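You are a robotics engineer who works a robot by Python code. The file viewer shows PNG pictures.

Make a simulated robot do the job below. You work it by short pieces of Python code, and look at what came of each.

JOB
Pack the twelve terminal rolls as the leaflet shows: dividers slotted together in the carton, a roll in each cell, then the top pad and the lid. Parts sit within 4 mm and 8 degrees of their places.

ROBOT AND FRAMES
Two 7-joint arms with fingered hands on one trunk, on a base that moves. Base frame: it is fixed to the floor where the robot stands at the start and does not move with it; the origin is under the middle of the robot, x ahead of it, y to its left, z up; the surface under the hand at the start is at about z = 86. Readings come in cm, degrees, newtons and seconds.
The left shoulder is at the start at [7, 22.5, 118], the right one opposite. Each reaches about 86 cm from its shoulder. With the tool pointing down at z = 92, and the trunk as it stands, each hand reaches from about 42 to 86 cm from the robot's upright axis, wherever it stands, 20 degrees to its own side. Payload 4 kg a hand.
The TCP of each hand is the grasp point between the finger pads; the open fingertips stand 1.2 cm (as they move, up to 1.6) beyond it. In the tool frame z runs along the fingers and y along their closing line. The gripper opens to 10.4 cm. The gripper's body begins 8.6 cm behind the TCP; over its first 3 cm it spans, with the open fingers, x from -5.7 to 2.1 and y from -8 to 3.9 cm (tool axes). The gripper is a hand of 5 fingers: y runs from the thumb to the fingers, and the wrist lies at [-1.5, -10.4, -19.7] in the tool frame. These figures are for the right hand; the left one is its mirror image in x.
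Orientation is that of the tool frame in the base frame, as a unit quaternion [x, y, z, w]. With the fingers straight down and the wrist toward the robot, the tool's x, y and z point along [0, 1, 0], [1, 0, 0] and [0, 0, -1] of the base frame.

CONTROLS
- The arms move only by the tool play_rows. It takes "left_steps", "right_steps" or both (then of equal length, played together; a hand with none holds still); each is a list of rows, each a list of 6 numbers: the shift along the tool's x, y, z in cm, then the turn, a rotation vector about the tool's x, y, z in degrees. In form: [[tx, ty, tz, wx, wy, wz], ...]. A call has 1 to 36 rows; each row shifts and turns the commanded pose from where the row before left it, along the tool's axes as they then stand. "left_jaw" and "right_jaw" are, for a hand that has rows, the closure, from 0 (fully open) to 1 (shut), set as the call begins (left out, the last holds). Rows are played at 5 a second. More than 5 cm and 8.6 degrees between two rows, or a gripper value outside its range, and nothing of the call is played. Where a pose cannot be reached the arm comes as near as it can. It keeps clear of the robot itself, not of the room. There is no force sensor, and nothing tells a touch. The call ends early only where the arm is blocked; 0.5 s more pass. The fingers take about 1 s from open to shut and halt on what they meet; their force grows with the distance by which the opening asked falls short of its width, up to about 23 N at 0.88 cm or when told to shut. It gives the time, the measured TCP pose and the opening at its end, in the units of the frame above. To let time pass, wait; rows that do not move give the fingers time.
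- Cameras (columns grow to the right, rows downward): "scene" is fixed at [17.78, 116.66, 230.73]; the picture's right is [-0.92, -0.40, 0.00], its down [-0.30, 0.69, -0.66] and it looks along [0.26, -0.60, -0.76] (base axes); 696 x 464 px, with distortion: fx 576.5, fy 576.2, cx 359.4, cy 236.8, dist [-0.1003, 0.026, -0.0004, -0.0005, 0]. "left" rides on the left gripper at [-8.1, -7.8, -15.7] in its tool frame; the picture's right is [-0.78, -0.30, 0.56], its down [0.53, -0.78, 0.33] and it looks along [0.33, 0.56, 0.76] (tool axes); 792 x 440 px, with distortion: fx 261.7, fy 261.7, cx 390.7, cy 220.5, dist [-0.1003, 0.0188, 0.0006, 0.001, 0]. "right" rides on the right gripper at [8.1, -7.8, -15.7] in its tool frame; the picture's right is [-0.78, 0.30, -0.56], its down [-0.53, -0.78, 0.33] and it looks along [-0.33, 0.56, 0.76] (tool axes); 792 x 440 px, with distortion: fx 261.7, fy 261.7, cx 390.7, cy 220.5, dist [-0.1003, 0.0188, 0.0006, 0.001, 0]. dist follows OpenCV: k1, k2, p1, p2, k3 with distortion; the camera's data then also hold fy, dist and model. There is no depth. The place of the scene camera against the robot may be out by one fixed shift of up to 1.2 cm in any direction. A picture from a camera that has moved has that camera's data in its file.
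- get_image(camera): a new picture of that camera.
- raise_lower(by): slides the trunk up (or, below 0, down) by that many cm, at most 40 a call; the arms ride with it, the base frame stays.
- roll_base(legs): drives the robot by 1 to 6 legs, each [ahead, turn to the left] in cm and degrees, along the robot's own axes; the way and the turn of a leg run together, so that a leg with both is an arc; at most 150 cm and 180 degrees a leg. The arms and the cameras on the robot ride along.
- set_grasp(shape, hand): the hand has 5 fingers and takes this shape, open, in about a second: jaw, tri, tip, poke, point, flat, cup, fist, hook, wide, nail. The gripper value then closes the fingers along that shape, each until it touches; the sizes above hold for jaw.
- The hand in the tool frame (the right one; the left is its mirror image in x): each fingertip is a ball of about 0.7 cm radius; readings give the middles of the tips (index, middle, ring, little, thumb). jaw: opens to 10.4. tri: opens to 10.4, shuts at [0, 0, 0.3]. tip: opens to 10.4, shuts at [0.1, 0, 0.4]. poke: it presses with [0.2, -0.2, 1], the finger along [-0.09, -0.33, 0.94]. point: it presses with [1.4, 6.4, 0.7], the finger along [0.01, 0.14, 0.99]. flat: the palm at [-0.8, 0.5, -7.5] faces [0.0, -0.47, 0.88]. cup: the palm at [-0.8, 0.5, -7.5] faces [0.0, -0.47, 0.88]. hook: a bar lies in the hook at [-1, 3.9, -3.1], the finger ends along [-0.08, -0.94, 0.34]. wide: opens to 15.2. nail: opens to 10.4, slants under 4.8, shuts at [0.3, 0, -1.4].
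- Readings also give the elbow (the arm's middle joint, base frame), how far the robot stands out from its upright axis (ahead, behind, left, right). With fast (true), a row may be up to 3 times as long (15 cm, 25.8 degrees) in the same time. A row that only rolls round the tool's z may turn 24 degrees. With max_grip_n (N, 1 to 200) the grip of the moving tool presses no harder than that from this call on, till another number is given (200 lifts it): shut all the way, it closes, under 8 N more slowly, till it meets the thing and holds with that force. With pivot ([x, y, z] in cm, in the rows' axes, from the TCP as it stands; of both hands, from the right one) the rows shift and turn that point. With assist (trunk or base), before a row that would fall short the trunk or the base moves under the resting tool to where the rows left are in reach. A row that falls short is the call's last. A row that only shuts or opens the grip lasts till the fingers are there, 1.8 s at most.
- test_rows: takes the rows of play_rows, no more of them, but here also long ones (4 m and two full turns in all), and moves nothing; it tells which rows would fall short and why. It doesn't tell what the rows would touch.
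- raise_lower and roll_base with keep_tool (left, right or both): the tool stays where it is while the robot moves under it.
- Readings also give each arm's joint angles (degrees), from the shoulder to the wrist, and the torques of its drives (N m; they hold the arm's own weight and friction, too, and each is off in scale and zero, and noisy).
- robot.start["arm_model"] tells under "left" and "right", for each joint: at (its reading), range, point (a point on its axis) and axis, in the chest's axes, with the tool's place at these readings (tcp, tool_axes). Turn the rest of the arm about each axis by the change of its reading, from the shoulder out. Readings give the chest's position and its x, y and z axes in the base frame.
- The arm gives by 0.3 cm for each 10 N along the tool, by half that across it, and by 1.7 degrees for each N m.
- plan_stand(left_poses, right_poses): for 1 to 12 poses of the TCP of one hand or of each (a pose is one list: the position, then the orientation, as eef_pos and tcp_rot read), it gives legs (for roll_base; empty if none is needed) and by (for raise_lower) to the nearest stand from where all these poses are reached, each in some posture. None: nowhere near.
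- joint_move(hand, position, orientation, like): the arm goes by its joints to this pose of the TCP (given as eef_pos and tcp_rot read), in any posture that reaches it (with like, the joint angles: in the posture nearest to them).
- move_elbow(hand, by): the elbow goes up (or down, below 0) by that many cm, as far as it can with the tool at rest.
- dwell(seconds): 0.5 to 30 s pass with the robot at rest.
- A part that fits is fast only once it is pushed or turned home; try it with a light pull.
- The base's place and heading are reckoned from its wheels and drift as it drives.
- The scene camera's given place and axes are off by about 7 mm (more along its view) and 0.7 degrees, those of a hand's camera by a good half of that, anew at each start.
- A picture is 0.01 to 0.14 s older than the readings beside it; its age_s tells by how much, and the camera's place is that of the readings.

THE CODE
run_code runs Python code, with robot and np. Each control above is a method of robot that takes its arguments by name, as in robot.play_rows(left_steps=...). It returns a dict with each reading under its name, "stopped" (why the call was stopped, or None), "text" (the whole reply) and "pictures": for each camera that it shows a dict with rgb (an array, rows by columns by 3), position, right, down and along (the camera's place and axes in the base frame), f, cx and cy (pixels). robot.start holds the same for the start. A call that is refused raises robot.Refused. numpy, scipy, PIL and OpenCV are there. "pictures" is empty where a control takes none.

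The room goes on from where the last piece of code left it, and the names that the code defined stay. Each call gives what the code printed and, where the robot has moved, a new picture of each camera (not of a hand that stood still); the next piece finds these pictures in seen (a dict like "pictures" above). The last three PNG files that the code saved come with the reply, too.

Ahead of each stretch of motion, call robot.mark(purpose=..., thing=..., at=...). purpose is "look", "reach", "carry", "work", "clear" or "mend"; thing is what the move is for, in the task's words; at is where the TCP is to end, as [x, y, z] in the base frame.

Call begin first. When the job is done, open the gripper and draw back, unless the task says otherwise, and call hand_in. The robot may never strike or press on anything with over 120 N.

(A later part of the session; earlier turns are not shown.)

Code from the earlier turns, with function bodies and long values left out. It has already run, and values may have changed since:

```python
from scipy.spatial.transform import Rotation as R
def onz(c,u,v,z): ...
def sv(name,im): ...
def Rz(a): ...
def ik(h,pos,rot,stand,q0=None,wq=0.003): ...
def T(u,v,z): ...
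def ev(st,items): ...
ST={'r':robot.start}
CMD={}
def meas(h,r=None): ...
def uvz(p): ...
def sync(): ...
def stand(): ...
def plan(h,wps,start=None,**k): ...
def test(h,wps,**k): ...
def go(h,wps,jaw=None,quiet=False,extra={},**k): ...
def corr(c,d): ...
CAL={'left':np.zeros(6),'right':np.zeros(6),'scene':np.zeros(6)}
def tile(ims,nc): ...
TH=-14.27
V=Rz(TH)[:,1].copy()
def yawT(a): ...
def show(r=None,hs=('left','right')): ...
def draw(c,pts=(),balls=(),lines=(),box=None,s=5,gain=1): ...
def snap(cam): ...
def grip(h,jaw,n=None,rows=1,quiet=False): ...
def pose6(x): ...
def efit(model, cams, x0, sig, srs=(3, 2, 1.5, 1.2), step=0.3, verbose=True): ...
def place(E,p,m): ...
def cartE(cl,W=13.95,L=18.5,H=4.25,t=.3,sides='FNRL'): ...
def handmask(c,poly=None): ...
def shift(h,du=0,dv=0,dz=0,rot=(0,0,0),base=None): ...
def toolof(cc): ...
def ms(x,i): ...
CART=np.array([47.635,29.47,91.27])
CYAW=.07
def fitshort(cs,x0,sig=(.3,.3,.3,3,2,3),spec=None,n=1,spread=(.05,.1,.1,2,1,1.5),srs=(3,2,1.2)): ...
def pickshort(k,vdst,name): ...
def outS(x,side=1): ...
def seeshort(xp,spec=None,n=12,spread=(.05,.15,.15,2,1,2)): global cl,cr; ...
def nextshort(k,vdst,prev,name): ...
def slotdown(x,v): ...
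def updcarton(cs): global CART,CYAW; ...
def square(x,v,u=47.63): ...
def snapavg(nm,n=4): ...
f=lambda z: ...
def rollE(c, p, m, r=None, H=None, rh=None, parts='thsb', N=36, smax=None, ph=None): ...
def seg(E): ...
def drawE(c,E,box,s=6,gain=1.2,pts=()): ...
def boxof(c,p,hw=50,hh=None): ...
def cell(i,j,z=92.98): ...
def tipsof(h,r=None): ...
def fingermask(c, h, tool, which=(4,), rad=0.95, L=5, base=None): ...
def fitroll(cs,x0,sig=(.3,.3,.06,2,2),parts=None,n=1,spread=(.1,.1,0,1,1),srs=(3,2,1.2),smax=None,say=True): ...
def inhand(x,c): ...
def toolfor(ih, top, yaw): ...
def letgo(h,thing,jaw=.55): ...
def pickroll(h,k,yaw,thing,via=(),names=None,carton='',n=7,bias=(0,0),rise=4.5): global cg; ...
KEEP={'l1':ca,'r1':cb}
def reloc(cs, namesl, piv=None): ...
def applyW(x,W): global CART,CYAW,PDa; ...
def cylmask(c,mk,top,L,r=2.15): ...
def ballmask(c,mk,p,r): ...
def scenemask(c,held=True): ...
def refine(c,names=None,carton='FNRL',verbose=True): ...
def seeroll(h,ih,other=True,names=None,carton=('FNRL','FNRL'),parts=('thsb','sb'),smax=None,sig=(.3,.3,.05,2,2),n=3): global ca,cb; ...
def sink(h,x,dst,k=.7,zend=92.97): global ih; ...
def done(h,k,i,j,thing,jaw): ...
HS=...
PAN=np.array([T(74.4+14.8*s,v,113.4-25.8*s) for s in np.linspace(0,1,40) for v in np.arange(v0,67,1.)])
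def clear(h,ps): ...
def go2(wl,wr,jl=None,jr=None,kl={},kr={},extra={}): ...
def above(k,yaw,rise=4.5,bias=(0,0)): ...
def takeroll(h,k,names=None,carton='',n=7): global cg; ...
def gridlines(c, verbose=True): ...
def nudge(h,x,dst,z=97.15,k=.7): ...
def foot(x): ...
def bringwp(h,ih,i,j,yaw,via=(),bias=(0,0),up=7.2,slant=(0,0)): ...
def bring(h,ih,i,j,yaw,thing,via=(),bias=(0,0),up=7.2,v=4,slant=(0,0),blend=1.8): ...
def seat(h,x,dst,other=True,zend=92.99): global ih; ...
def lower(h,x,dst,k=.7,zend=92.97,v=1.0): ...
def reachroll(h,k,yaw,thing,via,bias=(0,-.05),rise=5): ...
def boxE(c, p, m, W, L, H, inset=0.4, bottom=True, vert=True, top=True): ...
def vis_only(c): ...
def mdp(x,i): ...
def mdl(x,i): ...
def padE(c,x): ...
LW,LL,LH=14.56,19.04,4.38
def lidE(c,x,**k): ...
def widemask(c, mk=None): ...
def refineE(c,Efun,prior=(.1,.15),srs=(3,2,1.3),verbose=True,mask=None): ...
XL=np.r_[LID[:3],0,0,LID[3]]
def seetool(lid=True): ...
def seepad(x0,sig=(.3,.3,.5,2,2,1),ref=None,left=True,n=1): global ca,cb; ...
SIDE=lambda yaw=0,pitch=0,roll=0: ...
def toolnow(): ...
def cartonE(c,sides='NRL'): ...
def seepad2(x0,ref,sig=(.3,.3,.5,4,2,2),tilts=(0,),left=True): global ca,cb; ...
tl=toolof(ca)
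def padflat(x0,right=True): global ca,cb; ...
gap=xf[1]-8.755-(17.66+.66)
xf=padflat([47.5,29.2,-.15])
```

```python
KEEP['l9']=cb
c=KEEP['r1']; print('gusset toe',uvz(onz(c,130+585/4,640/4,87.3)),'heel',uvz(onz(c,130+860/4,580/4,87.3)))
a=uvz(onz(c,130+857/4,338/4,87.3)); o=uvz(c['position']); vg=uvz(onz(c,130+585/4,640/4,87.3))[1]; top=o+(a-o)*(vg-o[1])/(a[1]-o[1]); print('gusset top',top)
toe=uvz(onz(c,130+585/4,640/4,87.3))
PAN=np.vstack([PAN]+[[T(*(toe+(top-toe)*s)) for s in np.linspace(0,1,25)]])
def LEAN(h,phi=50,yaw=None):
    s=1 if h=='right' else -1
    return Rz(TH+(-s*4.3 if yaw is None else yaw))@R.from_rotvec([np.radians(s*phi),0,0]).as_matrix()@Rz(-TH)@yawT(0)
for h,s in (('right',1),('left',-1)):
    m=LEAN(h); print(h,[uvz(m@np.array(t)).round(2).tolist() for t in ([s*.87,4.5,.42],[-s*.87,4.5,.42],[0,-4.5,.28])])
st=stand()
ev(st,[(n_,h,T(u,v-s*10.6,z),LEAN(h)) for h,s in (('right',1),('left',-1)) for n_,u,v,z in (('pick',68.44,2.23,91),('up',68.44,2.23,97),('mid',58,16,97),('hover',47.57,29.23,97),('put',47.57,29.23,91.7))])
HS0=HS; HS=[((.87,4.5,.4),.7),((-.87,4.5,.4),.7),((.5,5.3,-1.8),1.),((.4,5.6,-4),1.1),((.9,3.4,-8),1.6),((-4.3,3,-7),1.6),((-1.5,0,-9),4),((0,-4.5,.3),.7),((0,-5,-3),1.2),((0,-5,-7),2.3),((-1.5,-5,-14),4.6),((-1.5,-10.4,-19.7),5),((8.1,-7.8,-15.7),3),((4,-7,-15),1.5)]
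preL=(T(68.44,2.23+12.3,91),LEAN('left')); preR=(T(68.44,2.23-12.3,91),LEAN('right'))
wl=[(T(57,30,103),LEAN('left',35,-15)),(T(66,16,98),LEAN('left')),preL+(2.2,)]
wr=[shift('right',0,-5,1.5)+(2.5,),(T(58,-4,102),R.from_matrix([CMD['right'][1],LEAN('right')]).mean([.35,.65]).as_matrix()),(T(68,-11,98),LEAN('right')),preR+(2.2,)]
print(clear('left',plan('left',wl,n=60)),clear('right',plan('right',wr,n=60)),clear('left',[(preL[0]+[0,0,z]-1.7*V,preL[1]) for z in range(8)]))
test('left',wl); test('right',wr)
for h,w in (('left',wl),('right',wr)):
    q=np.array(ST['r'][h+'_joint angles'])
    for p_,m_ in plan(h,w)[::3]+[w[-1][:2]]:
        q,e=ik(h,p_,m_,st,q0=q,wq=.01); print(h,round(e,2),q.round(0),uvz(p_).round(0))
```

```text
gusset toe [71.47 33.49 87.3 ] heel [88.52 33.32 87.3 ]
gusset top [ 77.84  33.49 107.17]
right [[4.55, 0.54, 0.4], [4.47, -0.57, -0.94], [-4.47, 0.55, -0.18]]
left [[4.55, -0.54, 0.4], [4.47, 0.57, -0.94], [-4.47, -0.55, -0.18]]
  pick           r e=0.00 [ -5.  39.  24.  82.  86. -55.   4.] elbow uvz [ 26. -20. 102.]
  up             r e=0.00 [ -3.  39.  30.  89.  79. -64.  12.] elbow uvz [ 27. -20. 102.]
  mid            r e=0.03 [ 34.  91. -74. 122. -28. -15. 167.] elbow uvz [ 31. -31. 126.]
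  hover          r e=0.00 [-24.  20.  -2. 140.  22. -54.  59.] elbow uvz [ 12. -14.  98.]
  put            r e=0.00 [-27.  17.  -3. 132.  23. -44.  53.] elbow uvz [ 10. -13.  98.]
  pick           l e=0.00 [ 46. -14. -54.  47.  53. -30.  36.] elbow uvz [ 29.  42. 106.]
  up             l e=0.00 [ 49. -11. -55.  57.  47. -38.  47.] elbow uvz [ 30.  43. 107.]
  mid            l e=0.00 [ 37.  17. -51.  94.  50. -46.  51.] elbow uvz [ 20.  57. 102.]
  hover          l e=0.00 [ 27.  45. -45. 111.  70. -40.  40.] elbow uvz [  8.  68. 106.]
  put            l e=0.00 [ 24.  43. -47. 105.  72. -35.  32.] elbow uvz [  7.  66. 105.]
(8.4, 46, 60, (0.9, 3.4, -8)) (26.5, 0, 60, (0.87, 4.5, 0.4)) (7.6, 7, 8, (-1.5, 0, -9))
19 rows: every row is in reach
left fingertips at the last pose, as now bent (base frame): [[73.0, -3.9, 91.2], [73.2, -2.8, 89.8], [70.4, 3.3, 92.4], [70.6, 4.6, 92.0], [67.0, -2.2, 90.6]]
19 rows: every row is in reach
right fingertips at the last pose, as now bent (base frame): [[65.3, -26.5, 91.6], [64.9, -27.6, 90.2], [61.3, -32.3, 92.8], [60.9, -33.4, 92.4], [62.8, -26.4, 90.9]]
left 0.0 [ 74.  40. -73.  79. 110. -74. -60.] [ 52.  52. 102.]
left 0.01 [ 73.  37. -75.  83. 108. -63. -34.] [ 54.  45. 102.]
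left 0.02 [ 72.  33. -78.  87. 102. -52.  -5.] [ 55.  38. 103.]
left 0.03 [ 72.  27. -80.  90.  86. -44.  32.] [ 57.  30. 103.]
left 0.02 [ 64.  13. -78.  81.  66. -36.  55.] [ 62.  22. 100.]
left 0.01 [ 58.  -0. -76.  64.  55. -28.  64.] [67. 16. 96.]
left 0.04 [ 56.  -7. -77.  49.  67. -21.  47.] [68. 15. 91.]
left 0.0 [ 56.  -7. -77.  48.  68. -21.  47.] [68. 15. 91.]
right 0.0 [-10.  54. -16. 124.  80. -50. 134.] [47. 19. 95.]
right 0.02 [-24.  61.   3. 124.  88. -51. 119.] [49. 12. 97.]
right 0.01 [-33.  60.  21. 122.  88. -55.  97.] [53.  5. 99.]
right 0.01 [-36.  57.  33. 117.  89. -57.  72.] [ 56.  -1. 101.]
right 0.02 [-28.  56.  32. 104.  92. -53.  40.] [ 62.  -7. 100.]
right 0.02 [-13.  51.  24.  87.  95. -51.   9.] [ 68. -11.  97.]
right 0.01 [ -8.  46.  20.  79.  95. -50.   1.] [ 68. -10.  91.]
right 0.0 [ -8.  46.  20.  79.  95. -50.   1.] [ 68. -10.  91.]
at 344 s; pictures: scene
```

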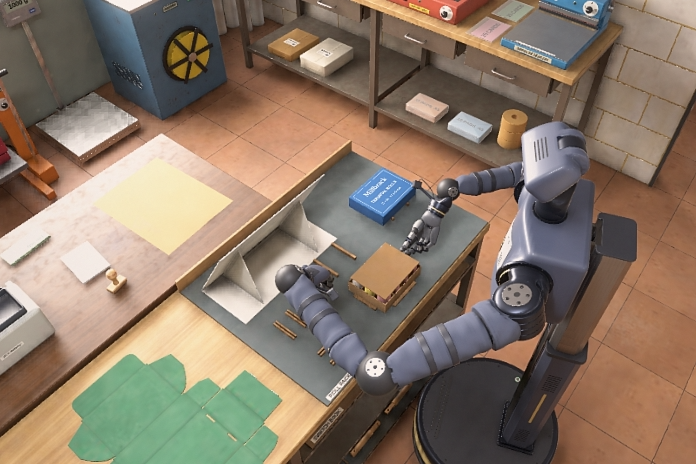

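```python
robot.mark(purpose='clear',thing='top pad',at=shift('right',0,-4,2)[0].tolist())
go('right',[shift('right',0,-4,2)],v=1.8,quiet=True)
xf=padflat([47.5,29.2,.1])
robot.mark(purpose='reach',thing='lid',at=T(68.44,-8.4,91).tolist())
r=robot.roll_base(legs=[[0,-12]]); ST['r']=r; sync(); show()
cl=snap('left'); cr=snap('right')
sv('a.png',tile([cl['rgb'],cr['rgb']],1))
```

```text
pad [47.5  29.19  0.14] off [-0.07 -0.04] trim [ 0.   -0.1  -0.02  0.09  0.02 -0.06]
t 346.6 stopped None base [8.91, 17.44, -6.4] chest [9.21, 17.11, 127.29]
  left uvz [ 58.2   42.57 101.82] err [0. 0. 0.] [0. 0. 0.] w 4.65 q [ 73.  41. -73.  78. 110. -75. -64.] elb [ 31.  66. 120.]
   tips [[-0.9, 3.11, 0.45], [0.95, 3.14, 0.39], [2.45, -0.75, -5.45], [3.58, -0.82, -6.27], [0.03, -3.12, 0.31]]
  right uvz [45.72  6.72 96.28] err [0. 0. 0.] [0. 0. 0.] w 0.82 q [-17.  61.  -8. 125.  88. -47. 130.] elb [ 16. -31. 111.]
   tips [[0.87, 1.21, 0.45], [-0.85, 1.11, 0.35], [-2.45, -0.63, -5.68], [-3.67, -0.73, -6.13], [0.02, -1.15, 0.36]]
at 347 s; pictures: scene, right, left, b.png, a.png
```

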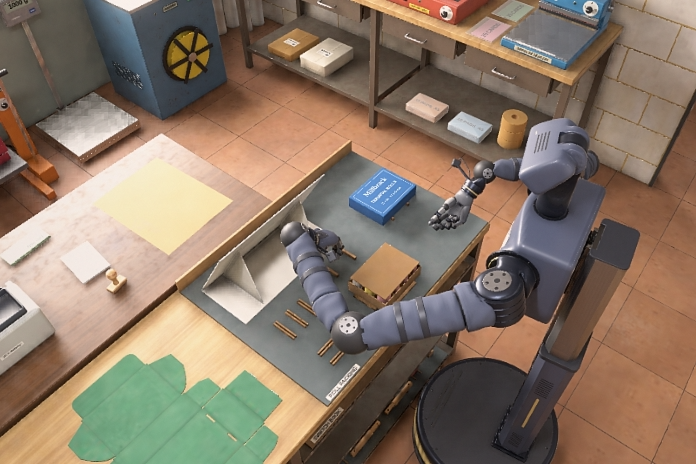

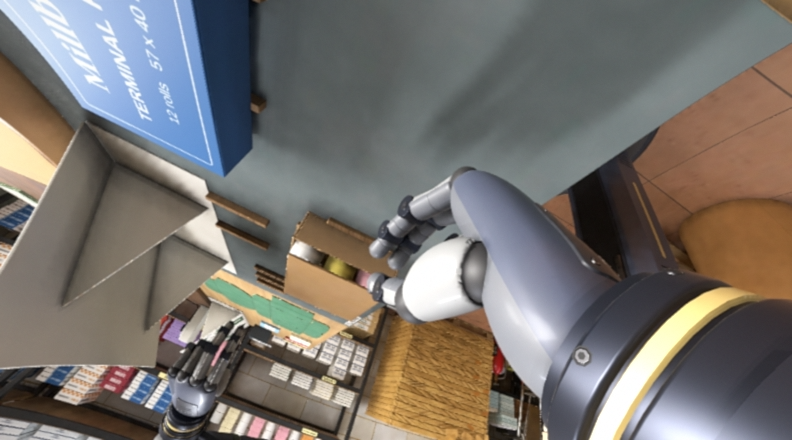

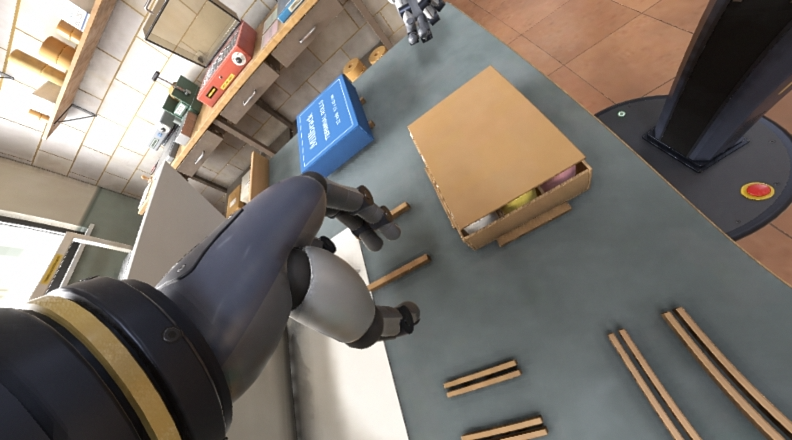

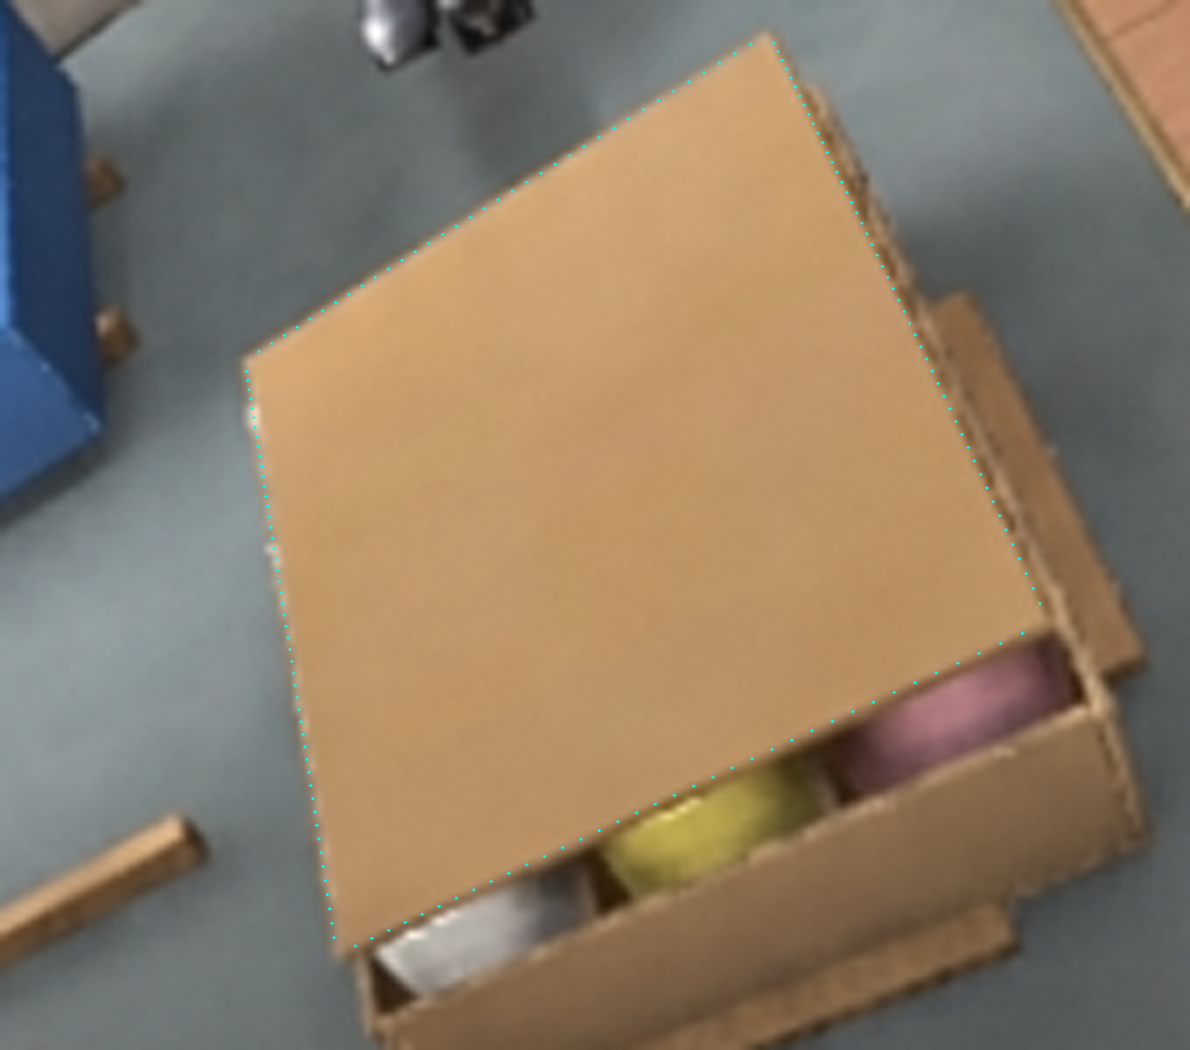

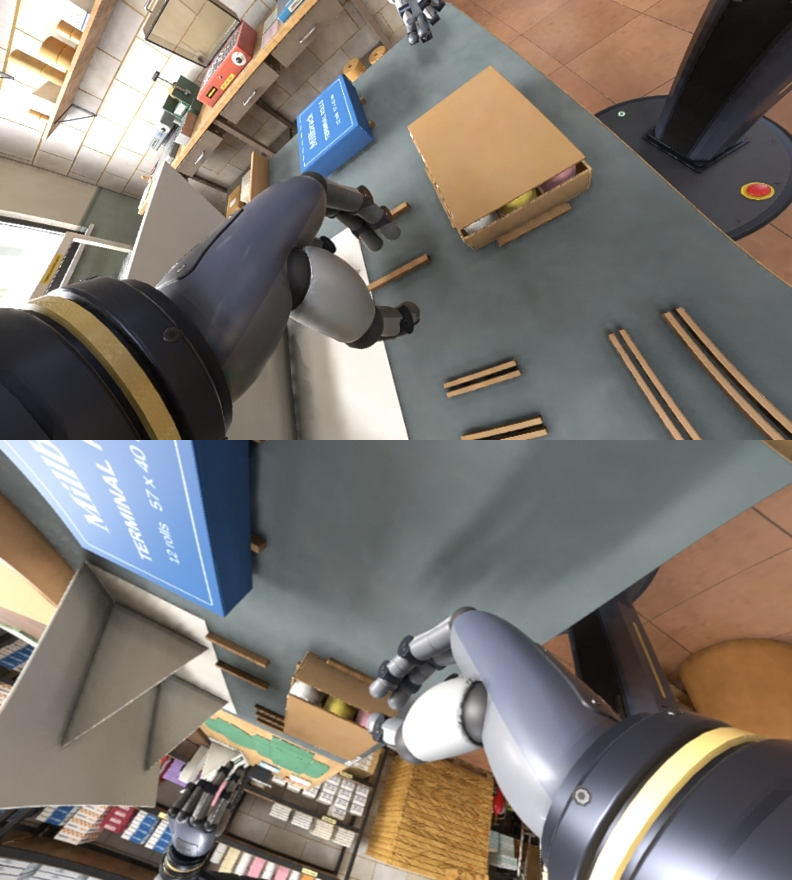

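```python
show()
```

```text
t 346.6 stopped None base [8.91, 17.44, -6.4] chest [9.21, 17.11, 127.29]
  left uvz [ 58.2   42.57 101.82] err [0. 0. 0.] [0. 0. 0.] w 4.65 q [ 73.  41. -73.  78. 110. -75. -64.] elb [ 31.  66. 120.]
   tips [[-0.9, 3.11, 0.45], [0.95, 3.14, 0.39], [2.45, -0.75, -5.45], [3.58, -0.82, -6.27], [0.03, -3.12, 0.31]]
  right uvz [45.72  6.72 96.28] err [0. 0. 0.] [0. 0. 0.] w 0.82 q [-17.  61.  -8. 125.  88. -47. 130.] elb [ 16. -31. 111.]
   tips [[0.87, 1.21, 0.45], [-0.85, 1.11, 0.35], [-2.45, -0.63, -5.68], [-3.67, -0.73, -6.13], [0.02, -1.15, 0.36]]
at 347 s; pictures: none, as the robot has not moved
```

```python
cl0=snap('left'); cr0=snap('right'); cs0=snap('scene')
cl=corr(cl0,CAL['left']); cr=corr(cr0,CAL['right']); cs=corr(cs0,CAL['scene'])
XP=[47.50,29.19,93.2,0,0,0.1]
for nm,c in (('l',cl),('r',cr),('s',cs)):
    E=lidE(c,XL)+padE(c,XP)+cartonE(c,'NRL')
    h,w=c['rgb'].shape[:2]
    sv(f'/tmp/{nm}.png',drawE(c,E,(0,0,w,h),s=2))
print(uvz(cl['position']),uvz(cr['position']))
```

```text
[ 49.84  49.91 117.39] [ 49.59  -9.98 104.82]
at 347 s; pictures: l.png, r.png, s.png
```

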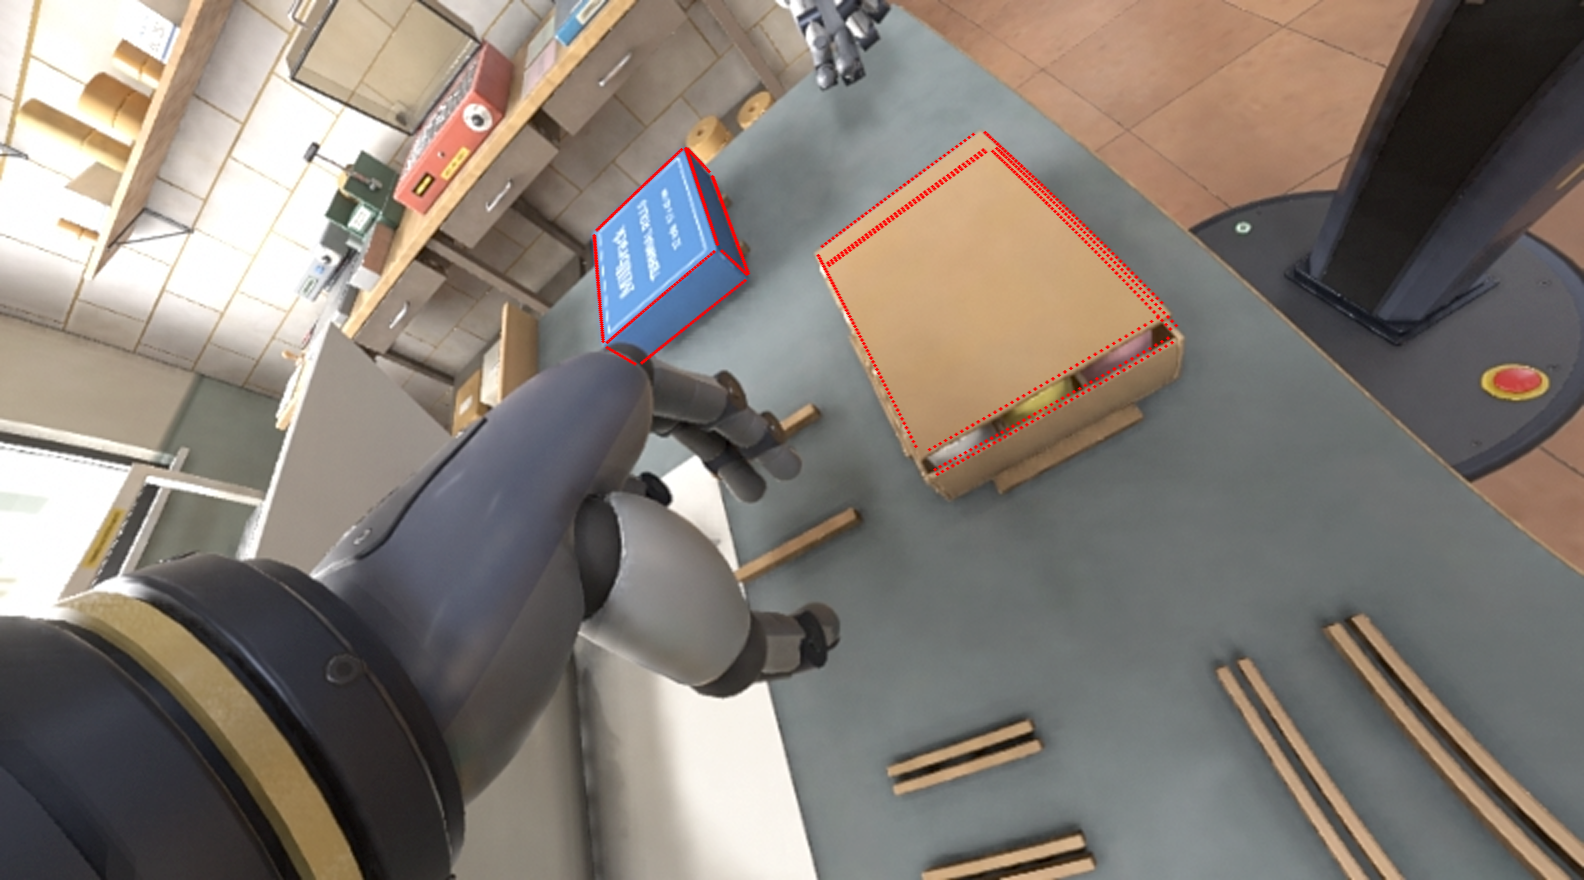

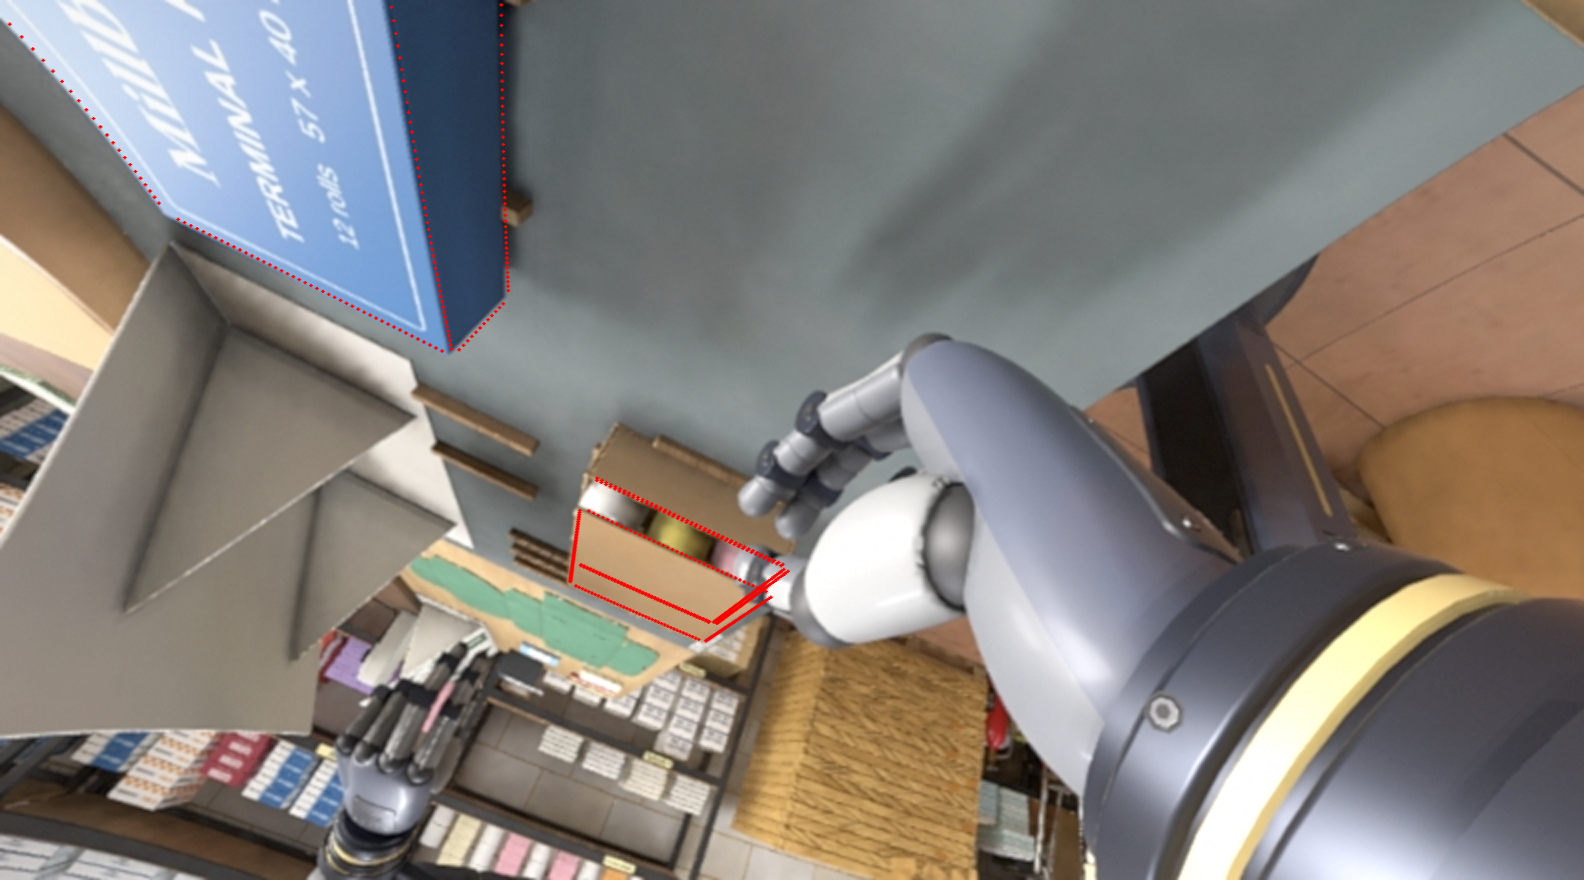

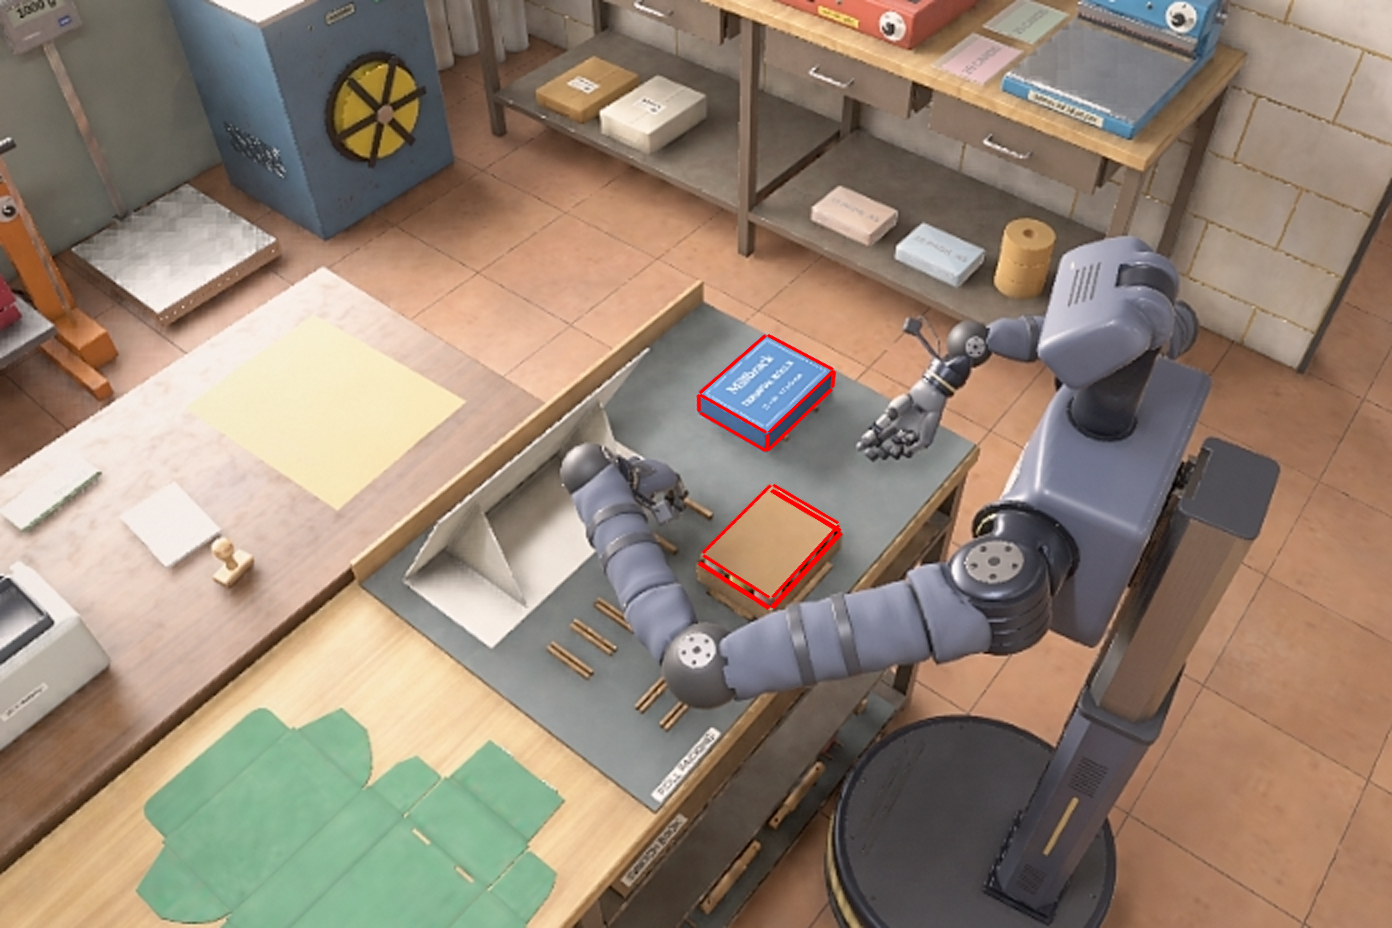

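```python
handmask(cl); handmask(cr)
def drift(x6,d):
    a=np.radians(d[2]); c0=np.array([55.,20.]); M=np.array([[np.cos(a),-np.sin(a)],[np.sin(a),np.cos(a)]])
    x=np.array(x6,float); x[:2]=c0+M@(x[:2]-c0)+d[:2]; x[5]+=d[2]; return x
XC=np.r_[CART,0,0,CYAW]
def mdl(c,d,sides):
    p,m=pose6(drift(XC,d))
    return lidE(c,drift(XL,d))+padE(c,drift(XP,d))+place(cartE(None,t=.3,sides=sides),p,m)
for c,sd in ((cl,'L'),(cr,'R')):
    d=efit(lambda x,i:mdl(c,x,sd),[c],[0,0,0],[.3,.3,.4],srs=(4,3,2,1.5))
d=efit(lambda x,i:mdl((cl,cr)[i],x,'LR'[i]),[cl,cr],[0,0,0],[.3,.3,.4],srs=(4,3,2,1.5))
print(drift(XL,d),drift(XC,d),drift(XP,d))
x=efit(lambda x,i:lidE((cl,cr)[i],x),[cl,cr],drift(XL,d),[.3,.3,.1,.2,.2,.4],srs=(3,2,1.5))
print(stand())
```

```text
x [0.11, 0.16, 0.18] 
 sd [0.01, 0.01, 0.02] n 585 med px 0.22 inl 0.85
 x [0.25, 0.17, -0.19] 
 sd [0.01, 0.01, 0.02] n 392 med px 0.30 inl 0.69
 x [0.24, 0.12, -0.18] 
 sd [0.0, 0.0, 0.02] n 957 med px 0.25 inl 0.78
[68.63  2.31 92.7   0.    0.   -0.29] [47.84 29.37 91.27  0.    0.   -0.1 ] [47.77 29.34 93.2   0.    0.   -0.08]
 x [68.62, 2.3, 92.7, 0.18, 0.11, 0.01] 
 sd [0.01, 0.01, 0.01, 0.05, 0.03, 0.05] n 488 med px 0.12 inl 0.96
(9.21, 17.11, np.float64(-6.442059238393992), 127.29)
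at 347 s; pictures: none, as the robot has not moved
```

```python
XL=np.array([68.62,2.30,92.70,0,0,-0.1]); XC=np.array([47.75,29.38,91.27,0,0,0.05]); XP=np.array([47.68,29.34,93.2,0,0,.05])
CART=XC[:3].copy(); CYAW=XC[5]
PAN=PAN+T(.2,.12,0)
PHI=45
RL,RR=LEAN('left',PHI),LEAN('right',PHI)
def boxd(P,x,W,L,H):
    p,m=pose6(x); q=(P-p)@m+[0,0,H/2]; d=np.abs(q)-[W/2,L/2,H/2]
    return np.linalg.norm(np.maximum(d,0),axis=-1)+np.minimum(d.max(-1),0)
def clr(h,ps):
    sx=np.array([1 if h=='right' else -1,1,1]); out=[]
    for p,m in ps:
        P=np.array([p+m@(np.array(q)*sx) for q,r in HS]); rr=np.array([r for q,r in HS])
        out.append([(boxd(P,XL,LW,LL,LH)-rr).min(),(boxd(P,[*XC[:2],93.2,0,0,0],14,18.5,6.2)-rr).min(),(P[:,2]-87-rr).min()])
    return np.array(out).round(1)
print(HS)
WL=[(T(58,29,103),R.from_matrix([CMD['left'][1],RL]).mean([1,1]).as_matrix()),(T(66.5,18,97),RL),(T(68.62,2.3+12.3,91.0),RL,2.5)]
WR=[(T(54,-7,99),R.from_matrix([CMD['right'][1],RR]).mean([1,1]).as_matrix()),(T(66,-13,95.5),RR),(T(68.62,2.3-12.3,91.0),RR,2.5)]
for h,W in (('left',WL),('right',WR)):
    ps=plan(h,W); print(h,len(ps),clear(h,ps)); print(clr(h,ps).T); test(h,W)
for nm,(u,v,z) in (('pick',(68.62,2.3,91)),('lift',(68.62,2.3,97.5)),('mid',(56,14,98)),('hover',(47.75,29.38,97)),('down',(47.75,29.38,91.7))):
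    ev(stand(),[(nm,'left',T(u,v+10.7,z),RL),(nm,'right',T(u,v-10.7,z),RR)])
```

```text
[((0.87, 4.5, 0.4), 0.7), ((-0.87, 4.5, 0.4), 0.7), ((0.5, 5.3, -1.8), 1.0), ((0.4, 5.6, -4), 1.1), ((0.9, 3.4, -8), 1.6), ((-4.3, 3, -7), 1.6), ((-1.5, 0, -9), 4), ((0, -4.5, 0.3), 0.7), ((0, -5, -3), 1.2), ((0, -5, -7), 2.3), ((-1.5, -5, -14), 4.6), ((-1.5, -10.4, -19.7), 5), ((8.1, -7.8, -15.7), 3), ((4, -7, -15), 1.5)]
left 18 (7.8, 12, 18, (-4.3, 3, -7))
[[26.1 24.5 22.9 21.3 19.9 18.5 17.2 15.9 14.5 13.1 11.6 10.2  8.8  7.2  5.1  3.4  2.1  1.5]
 [ 8.2  8.8  8.5  7.9  7.8  7.9  7.8  7.5  6.9  6.4  6.1  6.1  6.4  7.1  7.2  7.1  6.3  5.8]
 [13.8 13.8 13.8 13.9 13.9 14.  14.  13.7 13.  12.2 11.5 10.8 10.   8.7  7.2  5.4  3.4  2.4]]
18 rows: every row is in reach
left fingertips at the last pose, as now bent (base frame): [[73.0, -4.2, 91.2], [73.2, -2.9, 90.0], [70.4, 3.0, 93.0], [70.5, 4.2, 92.7], [67.0, -2.4, 90.7]]
right 17 (35.1, 0, 17, (0, -4.5, 0.3))
[[13.2 11.5  9.8  8.1  6.5  5.   4.3  3.5  2.8  3.2  3.9  4.4  4.8  4.3  3.4  2.1  1.5]
 [13.5 15.8 18.1 20.3 22.1 24.  25.5 26.6 27.4 28.2 29.  30.  31.2 31.9 31.7 30.8 30.3]
 [ 3.1  3.8  4.6  5.4  6.   6.7  7.1  7.3  7.2  7.1  7.   7.   6.9  6.4  5.1  3.3  2.4]]
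17 rows: every row is in reach
right fingertips at the last pose, as now bent (base frame): [[65.4, -26.1, 91.5], [64.9, -27.3, 90.2], [61.5, -31.8, 93.3], [61.0, -32.8, 92.9], [62.9, -26.0, 90.9]]
  pick           l e=0.00 [ 42.   2. -50.  66.  36. -38.  54.] elbow uvz [ 31.  45. 103.]
  pick           r e=0.00 [ 17.  48. -14.  77.  88. -43.  10.] elbow uvz [ 26. -25. 106.]
  lift           l e=0.00 [ 46.   4. -50.  74.  35. -47.  60.] elbow uvz [ 33.  46. 105.]
  lift           r e=0.00 [ 19.  55. -16.  85.  87. -45.  21.] elbow uvz [ 26. -28. 110.]
  mid            l e=0.00 [ 29.  28. -44. 111.  37. -54.  65.] elbow uvz [ 22.  59. 102.]
  mid            r e=0.00 [ -4.  52.  -7. 121.  54. -45.  56.] elbow uvz [ 19. -28. 107.]
  hover          l e=0.00 [ 18.  64. -41. 121.  60. -31.  56.] elbow uvz [ 11.  72. 113.]
  hover          r e=0.00 [  0.  32. -29. 134.  15. -61.  76.] elbow uvz [ 19. -19.  99.]
  down           l e=0.00 [ 14.  60. -42. 115.  59. -26.  50.] elbow uvz [ 10.  70. 110.]
  down           r e=0.00 [ -7.  27. -27. 127.  14. -51.  68.] elbow uvz [ 15. -17.  98.]
at 347 s; pictures: scene
```

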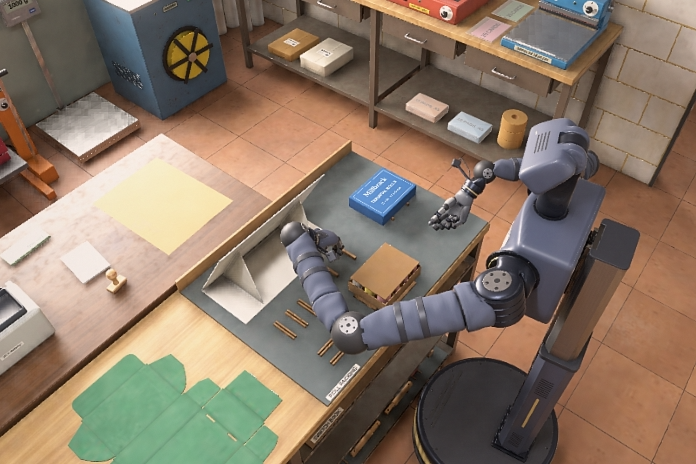

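```python
robot.mark(purpose='reach',thing='lid',at=T(68.62,2.3+10.7,91).tolist())
r=go2(WL,WR,jl=.27,jr=.27,extra={'max_grip_n':20}); show()
for h in ('left','right'):
    p,m=meas(h); print(h,[uvz(p+m@t).round(2).tolist() for t in tipsof(h)])
```

```text
t 350.8 stopped None base [8.91, 17.44, -6.4] chest [9.28, 17.05, 127.17]
  left uvz [68.54 14.67 90.83] err [-0.08  0.07 -0.17] [ 0.01  0.07 -0.24] w 7.8 q [ 55.  11. -76.  67.  42. -28.  76.] elb [ 35.  50. 109.]
   tips [[-0.88, 4.56, 0.36], [0.93, 4.57, 0.42], [2.45, -0.75, -5.45], [3.58, -0.82, -6.27], [0.07, -4.53, 0.28]]
  right uvz [ 68.43 -10.07  91.09] err [-0.19 -0.07  0.09] [-0.21  0.02  0.18] w 7.7 q [ 16.  47. -10.  76.  88. -46.   7.] elb [ 26. -25. 106.]
   tips [[0.9, 4.51, 0.4], [-0.91, 4.55, 0.33], [-2.45, -0.63, -5.68], [-3.67, -0.73, -6.13], [-0.01, -4.59, 0.38]]
left [[73.15, 14.11, 91.19], [73.07, 15.35, 89.87], [67.4, 20.19, 92.95], [67.23, 21.56, 92.74], [64.03, 14.2, 90.59]]
right [[73.0, -9.48, 91.44], [72.94, -10.81, 90.21], [67.39, -15.75, 93.4], [67.21, -16.93, 92.85], [63.87, -9.48, 90.81]]
at 351 s; pictures: scene, right, left
```

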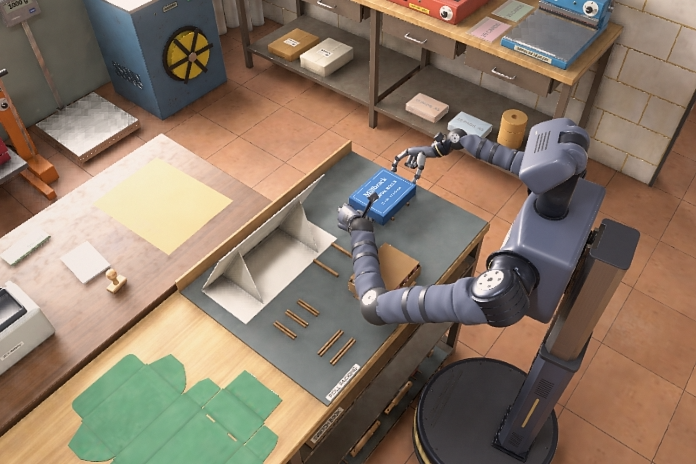

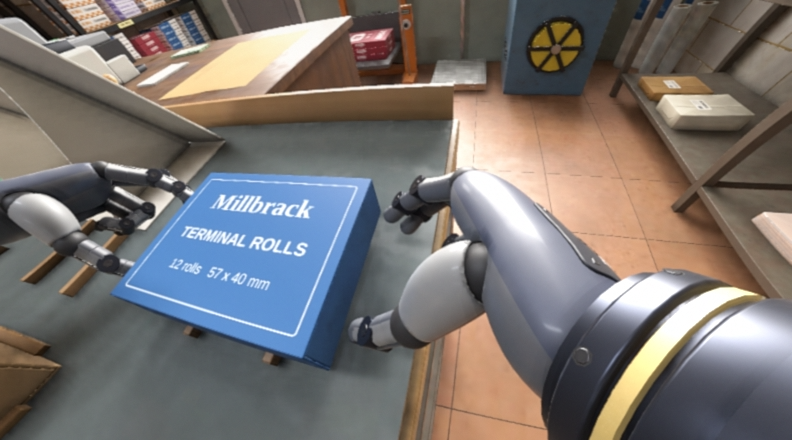

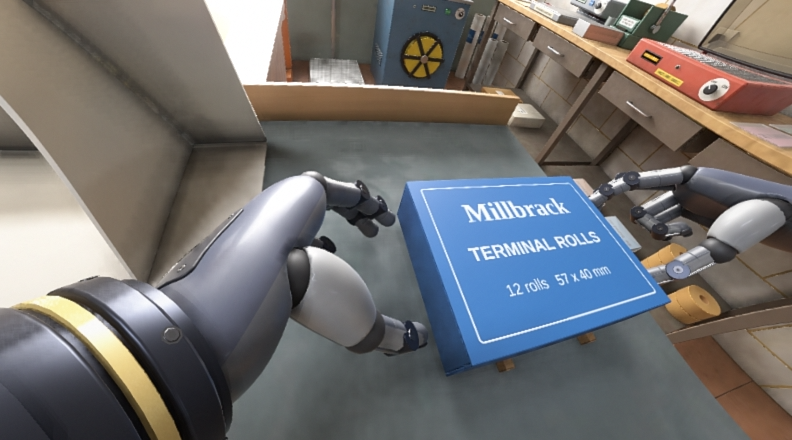

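```python
def hm(c):
    # mask for the open leaning hand (drawn for the left camera)
    return handmask(c,[(0,295),(100,272),(200,236),(268,178),(320,165),(372,178),(399,212),(385,245),(432,318),(430,352),(360,358),(300,322),(245,390),(225,440),(0,440)])
def both():
    a,b=[hm(corr(snap(n),CAL[n])) for n in ('left','right')]; return a,b
cl,cr=both(); KEEP['lid_l']=cl; KEEP['lid_r']=cr
xl=efit(lambda x,i:lidE(cl,x),[cl],XL,[.3,.3,.2,.4,.4,.5],srs=(4,3,2,1.5))
xr=efit(lambda x,i:lidE(cr,x),[cr],XL,[.3,.3,.2,.4,.4,.5],srs=(4,3,2,1.5))
sv('/tmp/l.png',drawE(cl,lidE(cl,xl),(360,150,700,400),s=5)); sv('/tmp/r.png',drawE(cr,lidE(cr,xr),(90,150,430,400),s=5))
sv('/tmp/z.png',np.hstack([draw(cl,box=(400,300,540,400),s=7,gain=1.5),draw(cr,box=(250,300,390,400),s=7,gain=1.5)]))
```

```text
x [68.59, 2.46, 92.71, 0.02, 0.24, -0.01] 
 sd [0.0, 0.01, 0.01, 0.04, 0.04, 0.02] n 341 med px 0.14 inl 0.94
 x [68.56, 2.33, 92.65, 0.2, 0.27, -0.03] 
 sd [0.0, 0.01, 0.01, 0.04, 0.04, 0.02] n 349 med px 0.12 inl 0.95
at 351 s; pictures: l.png, r.png, z.png
```

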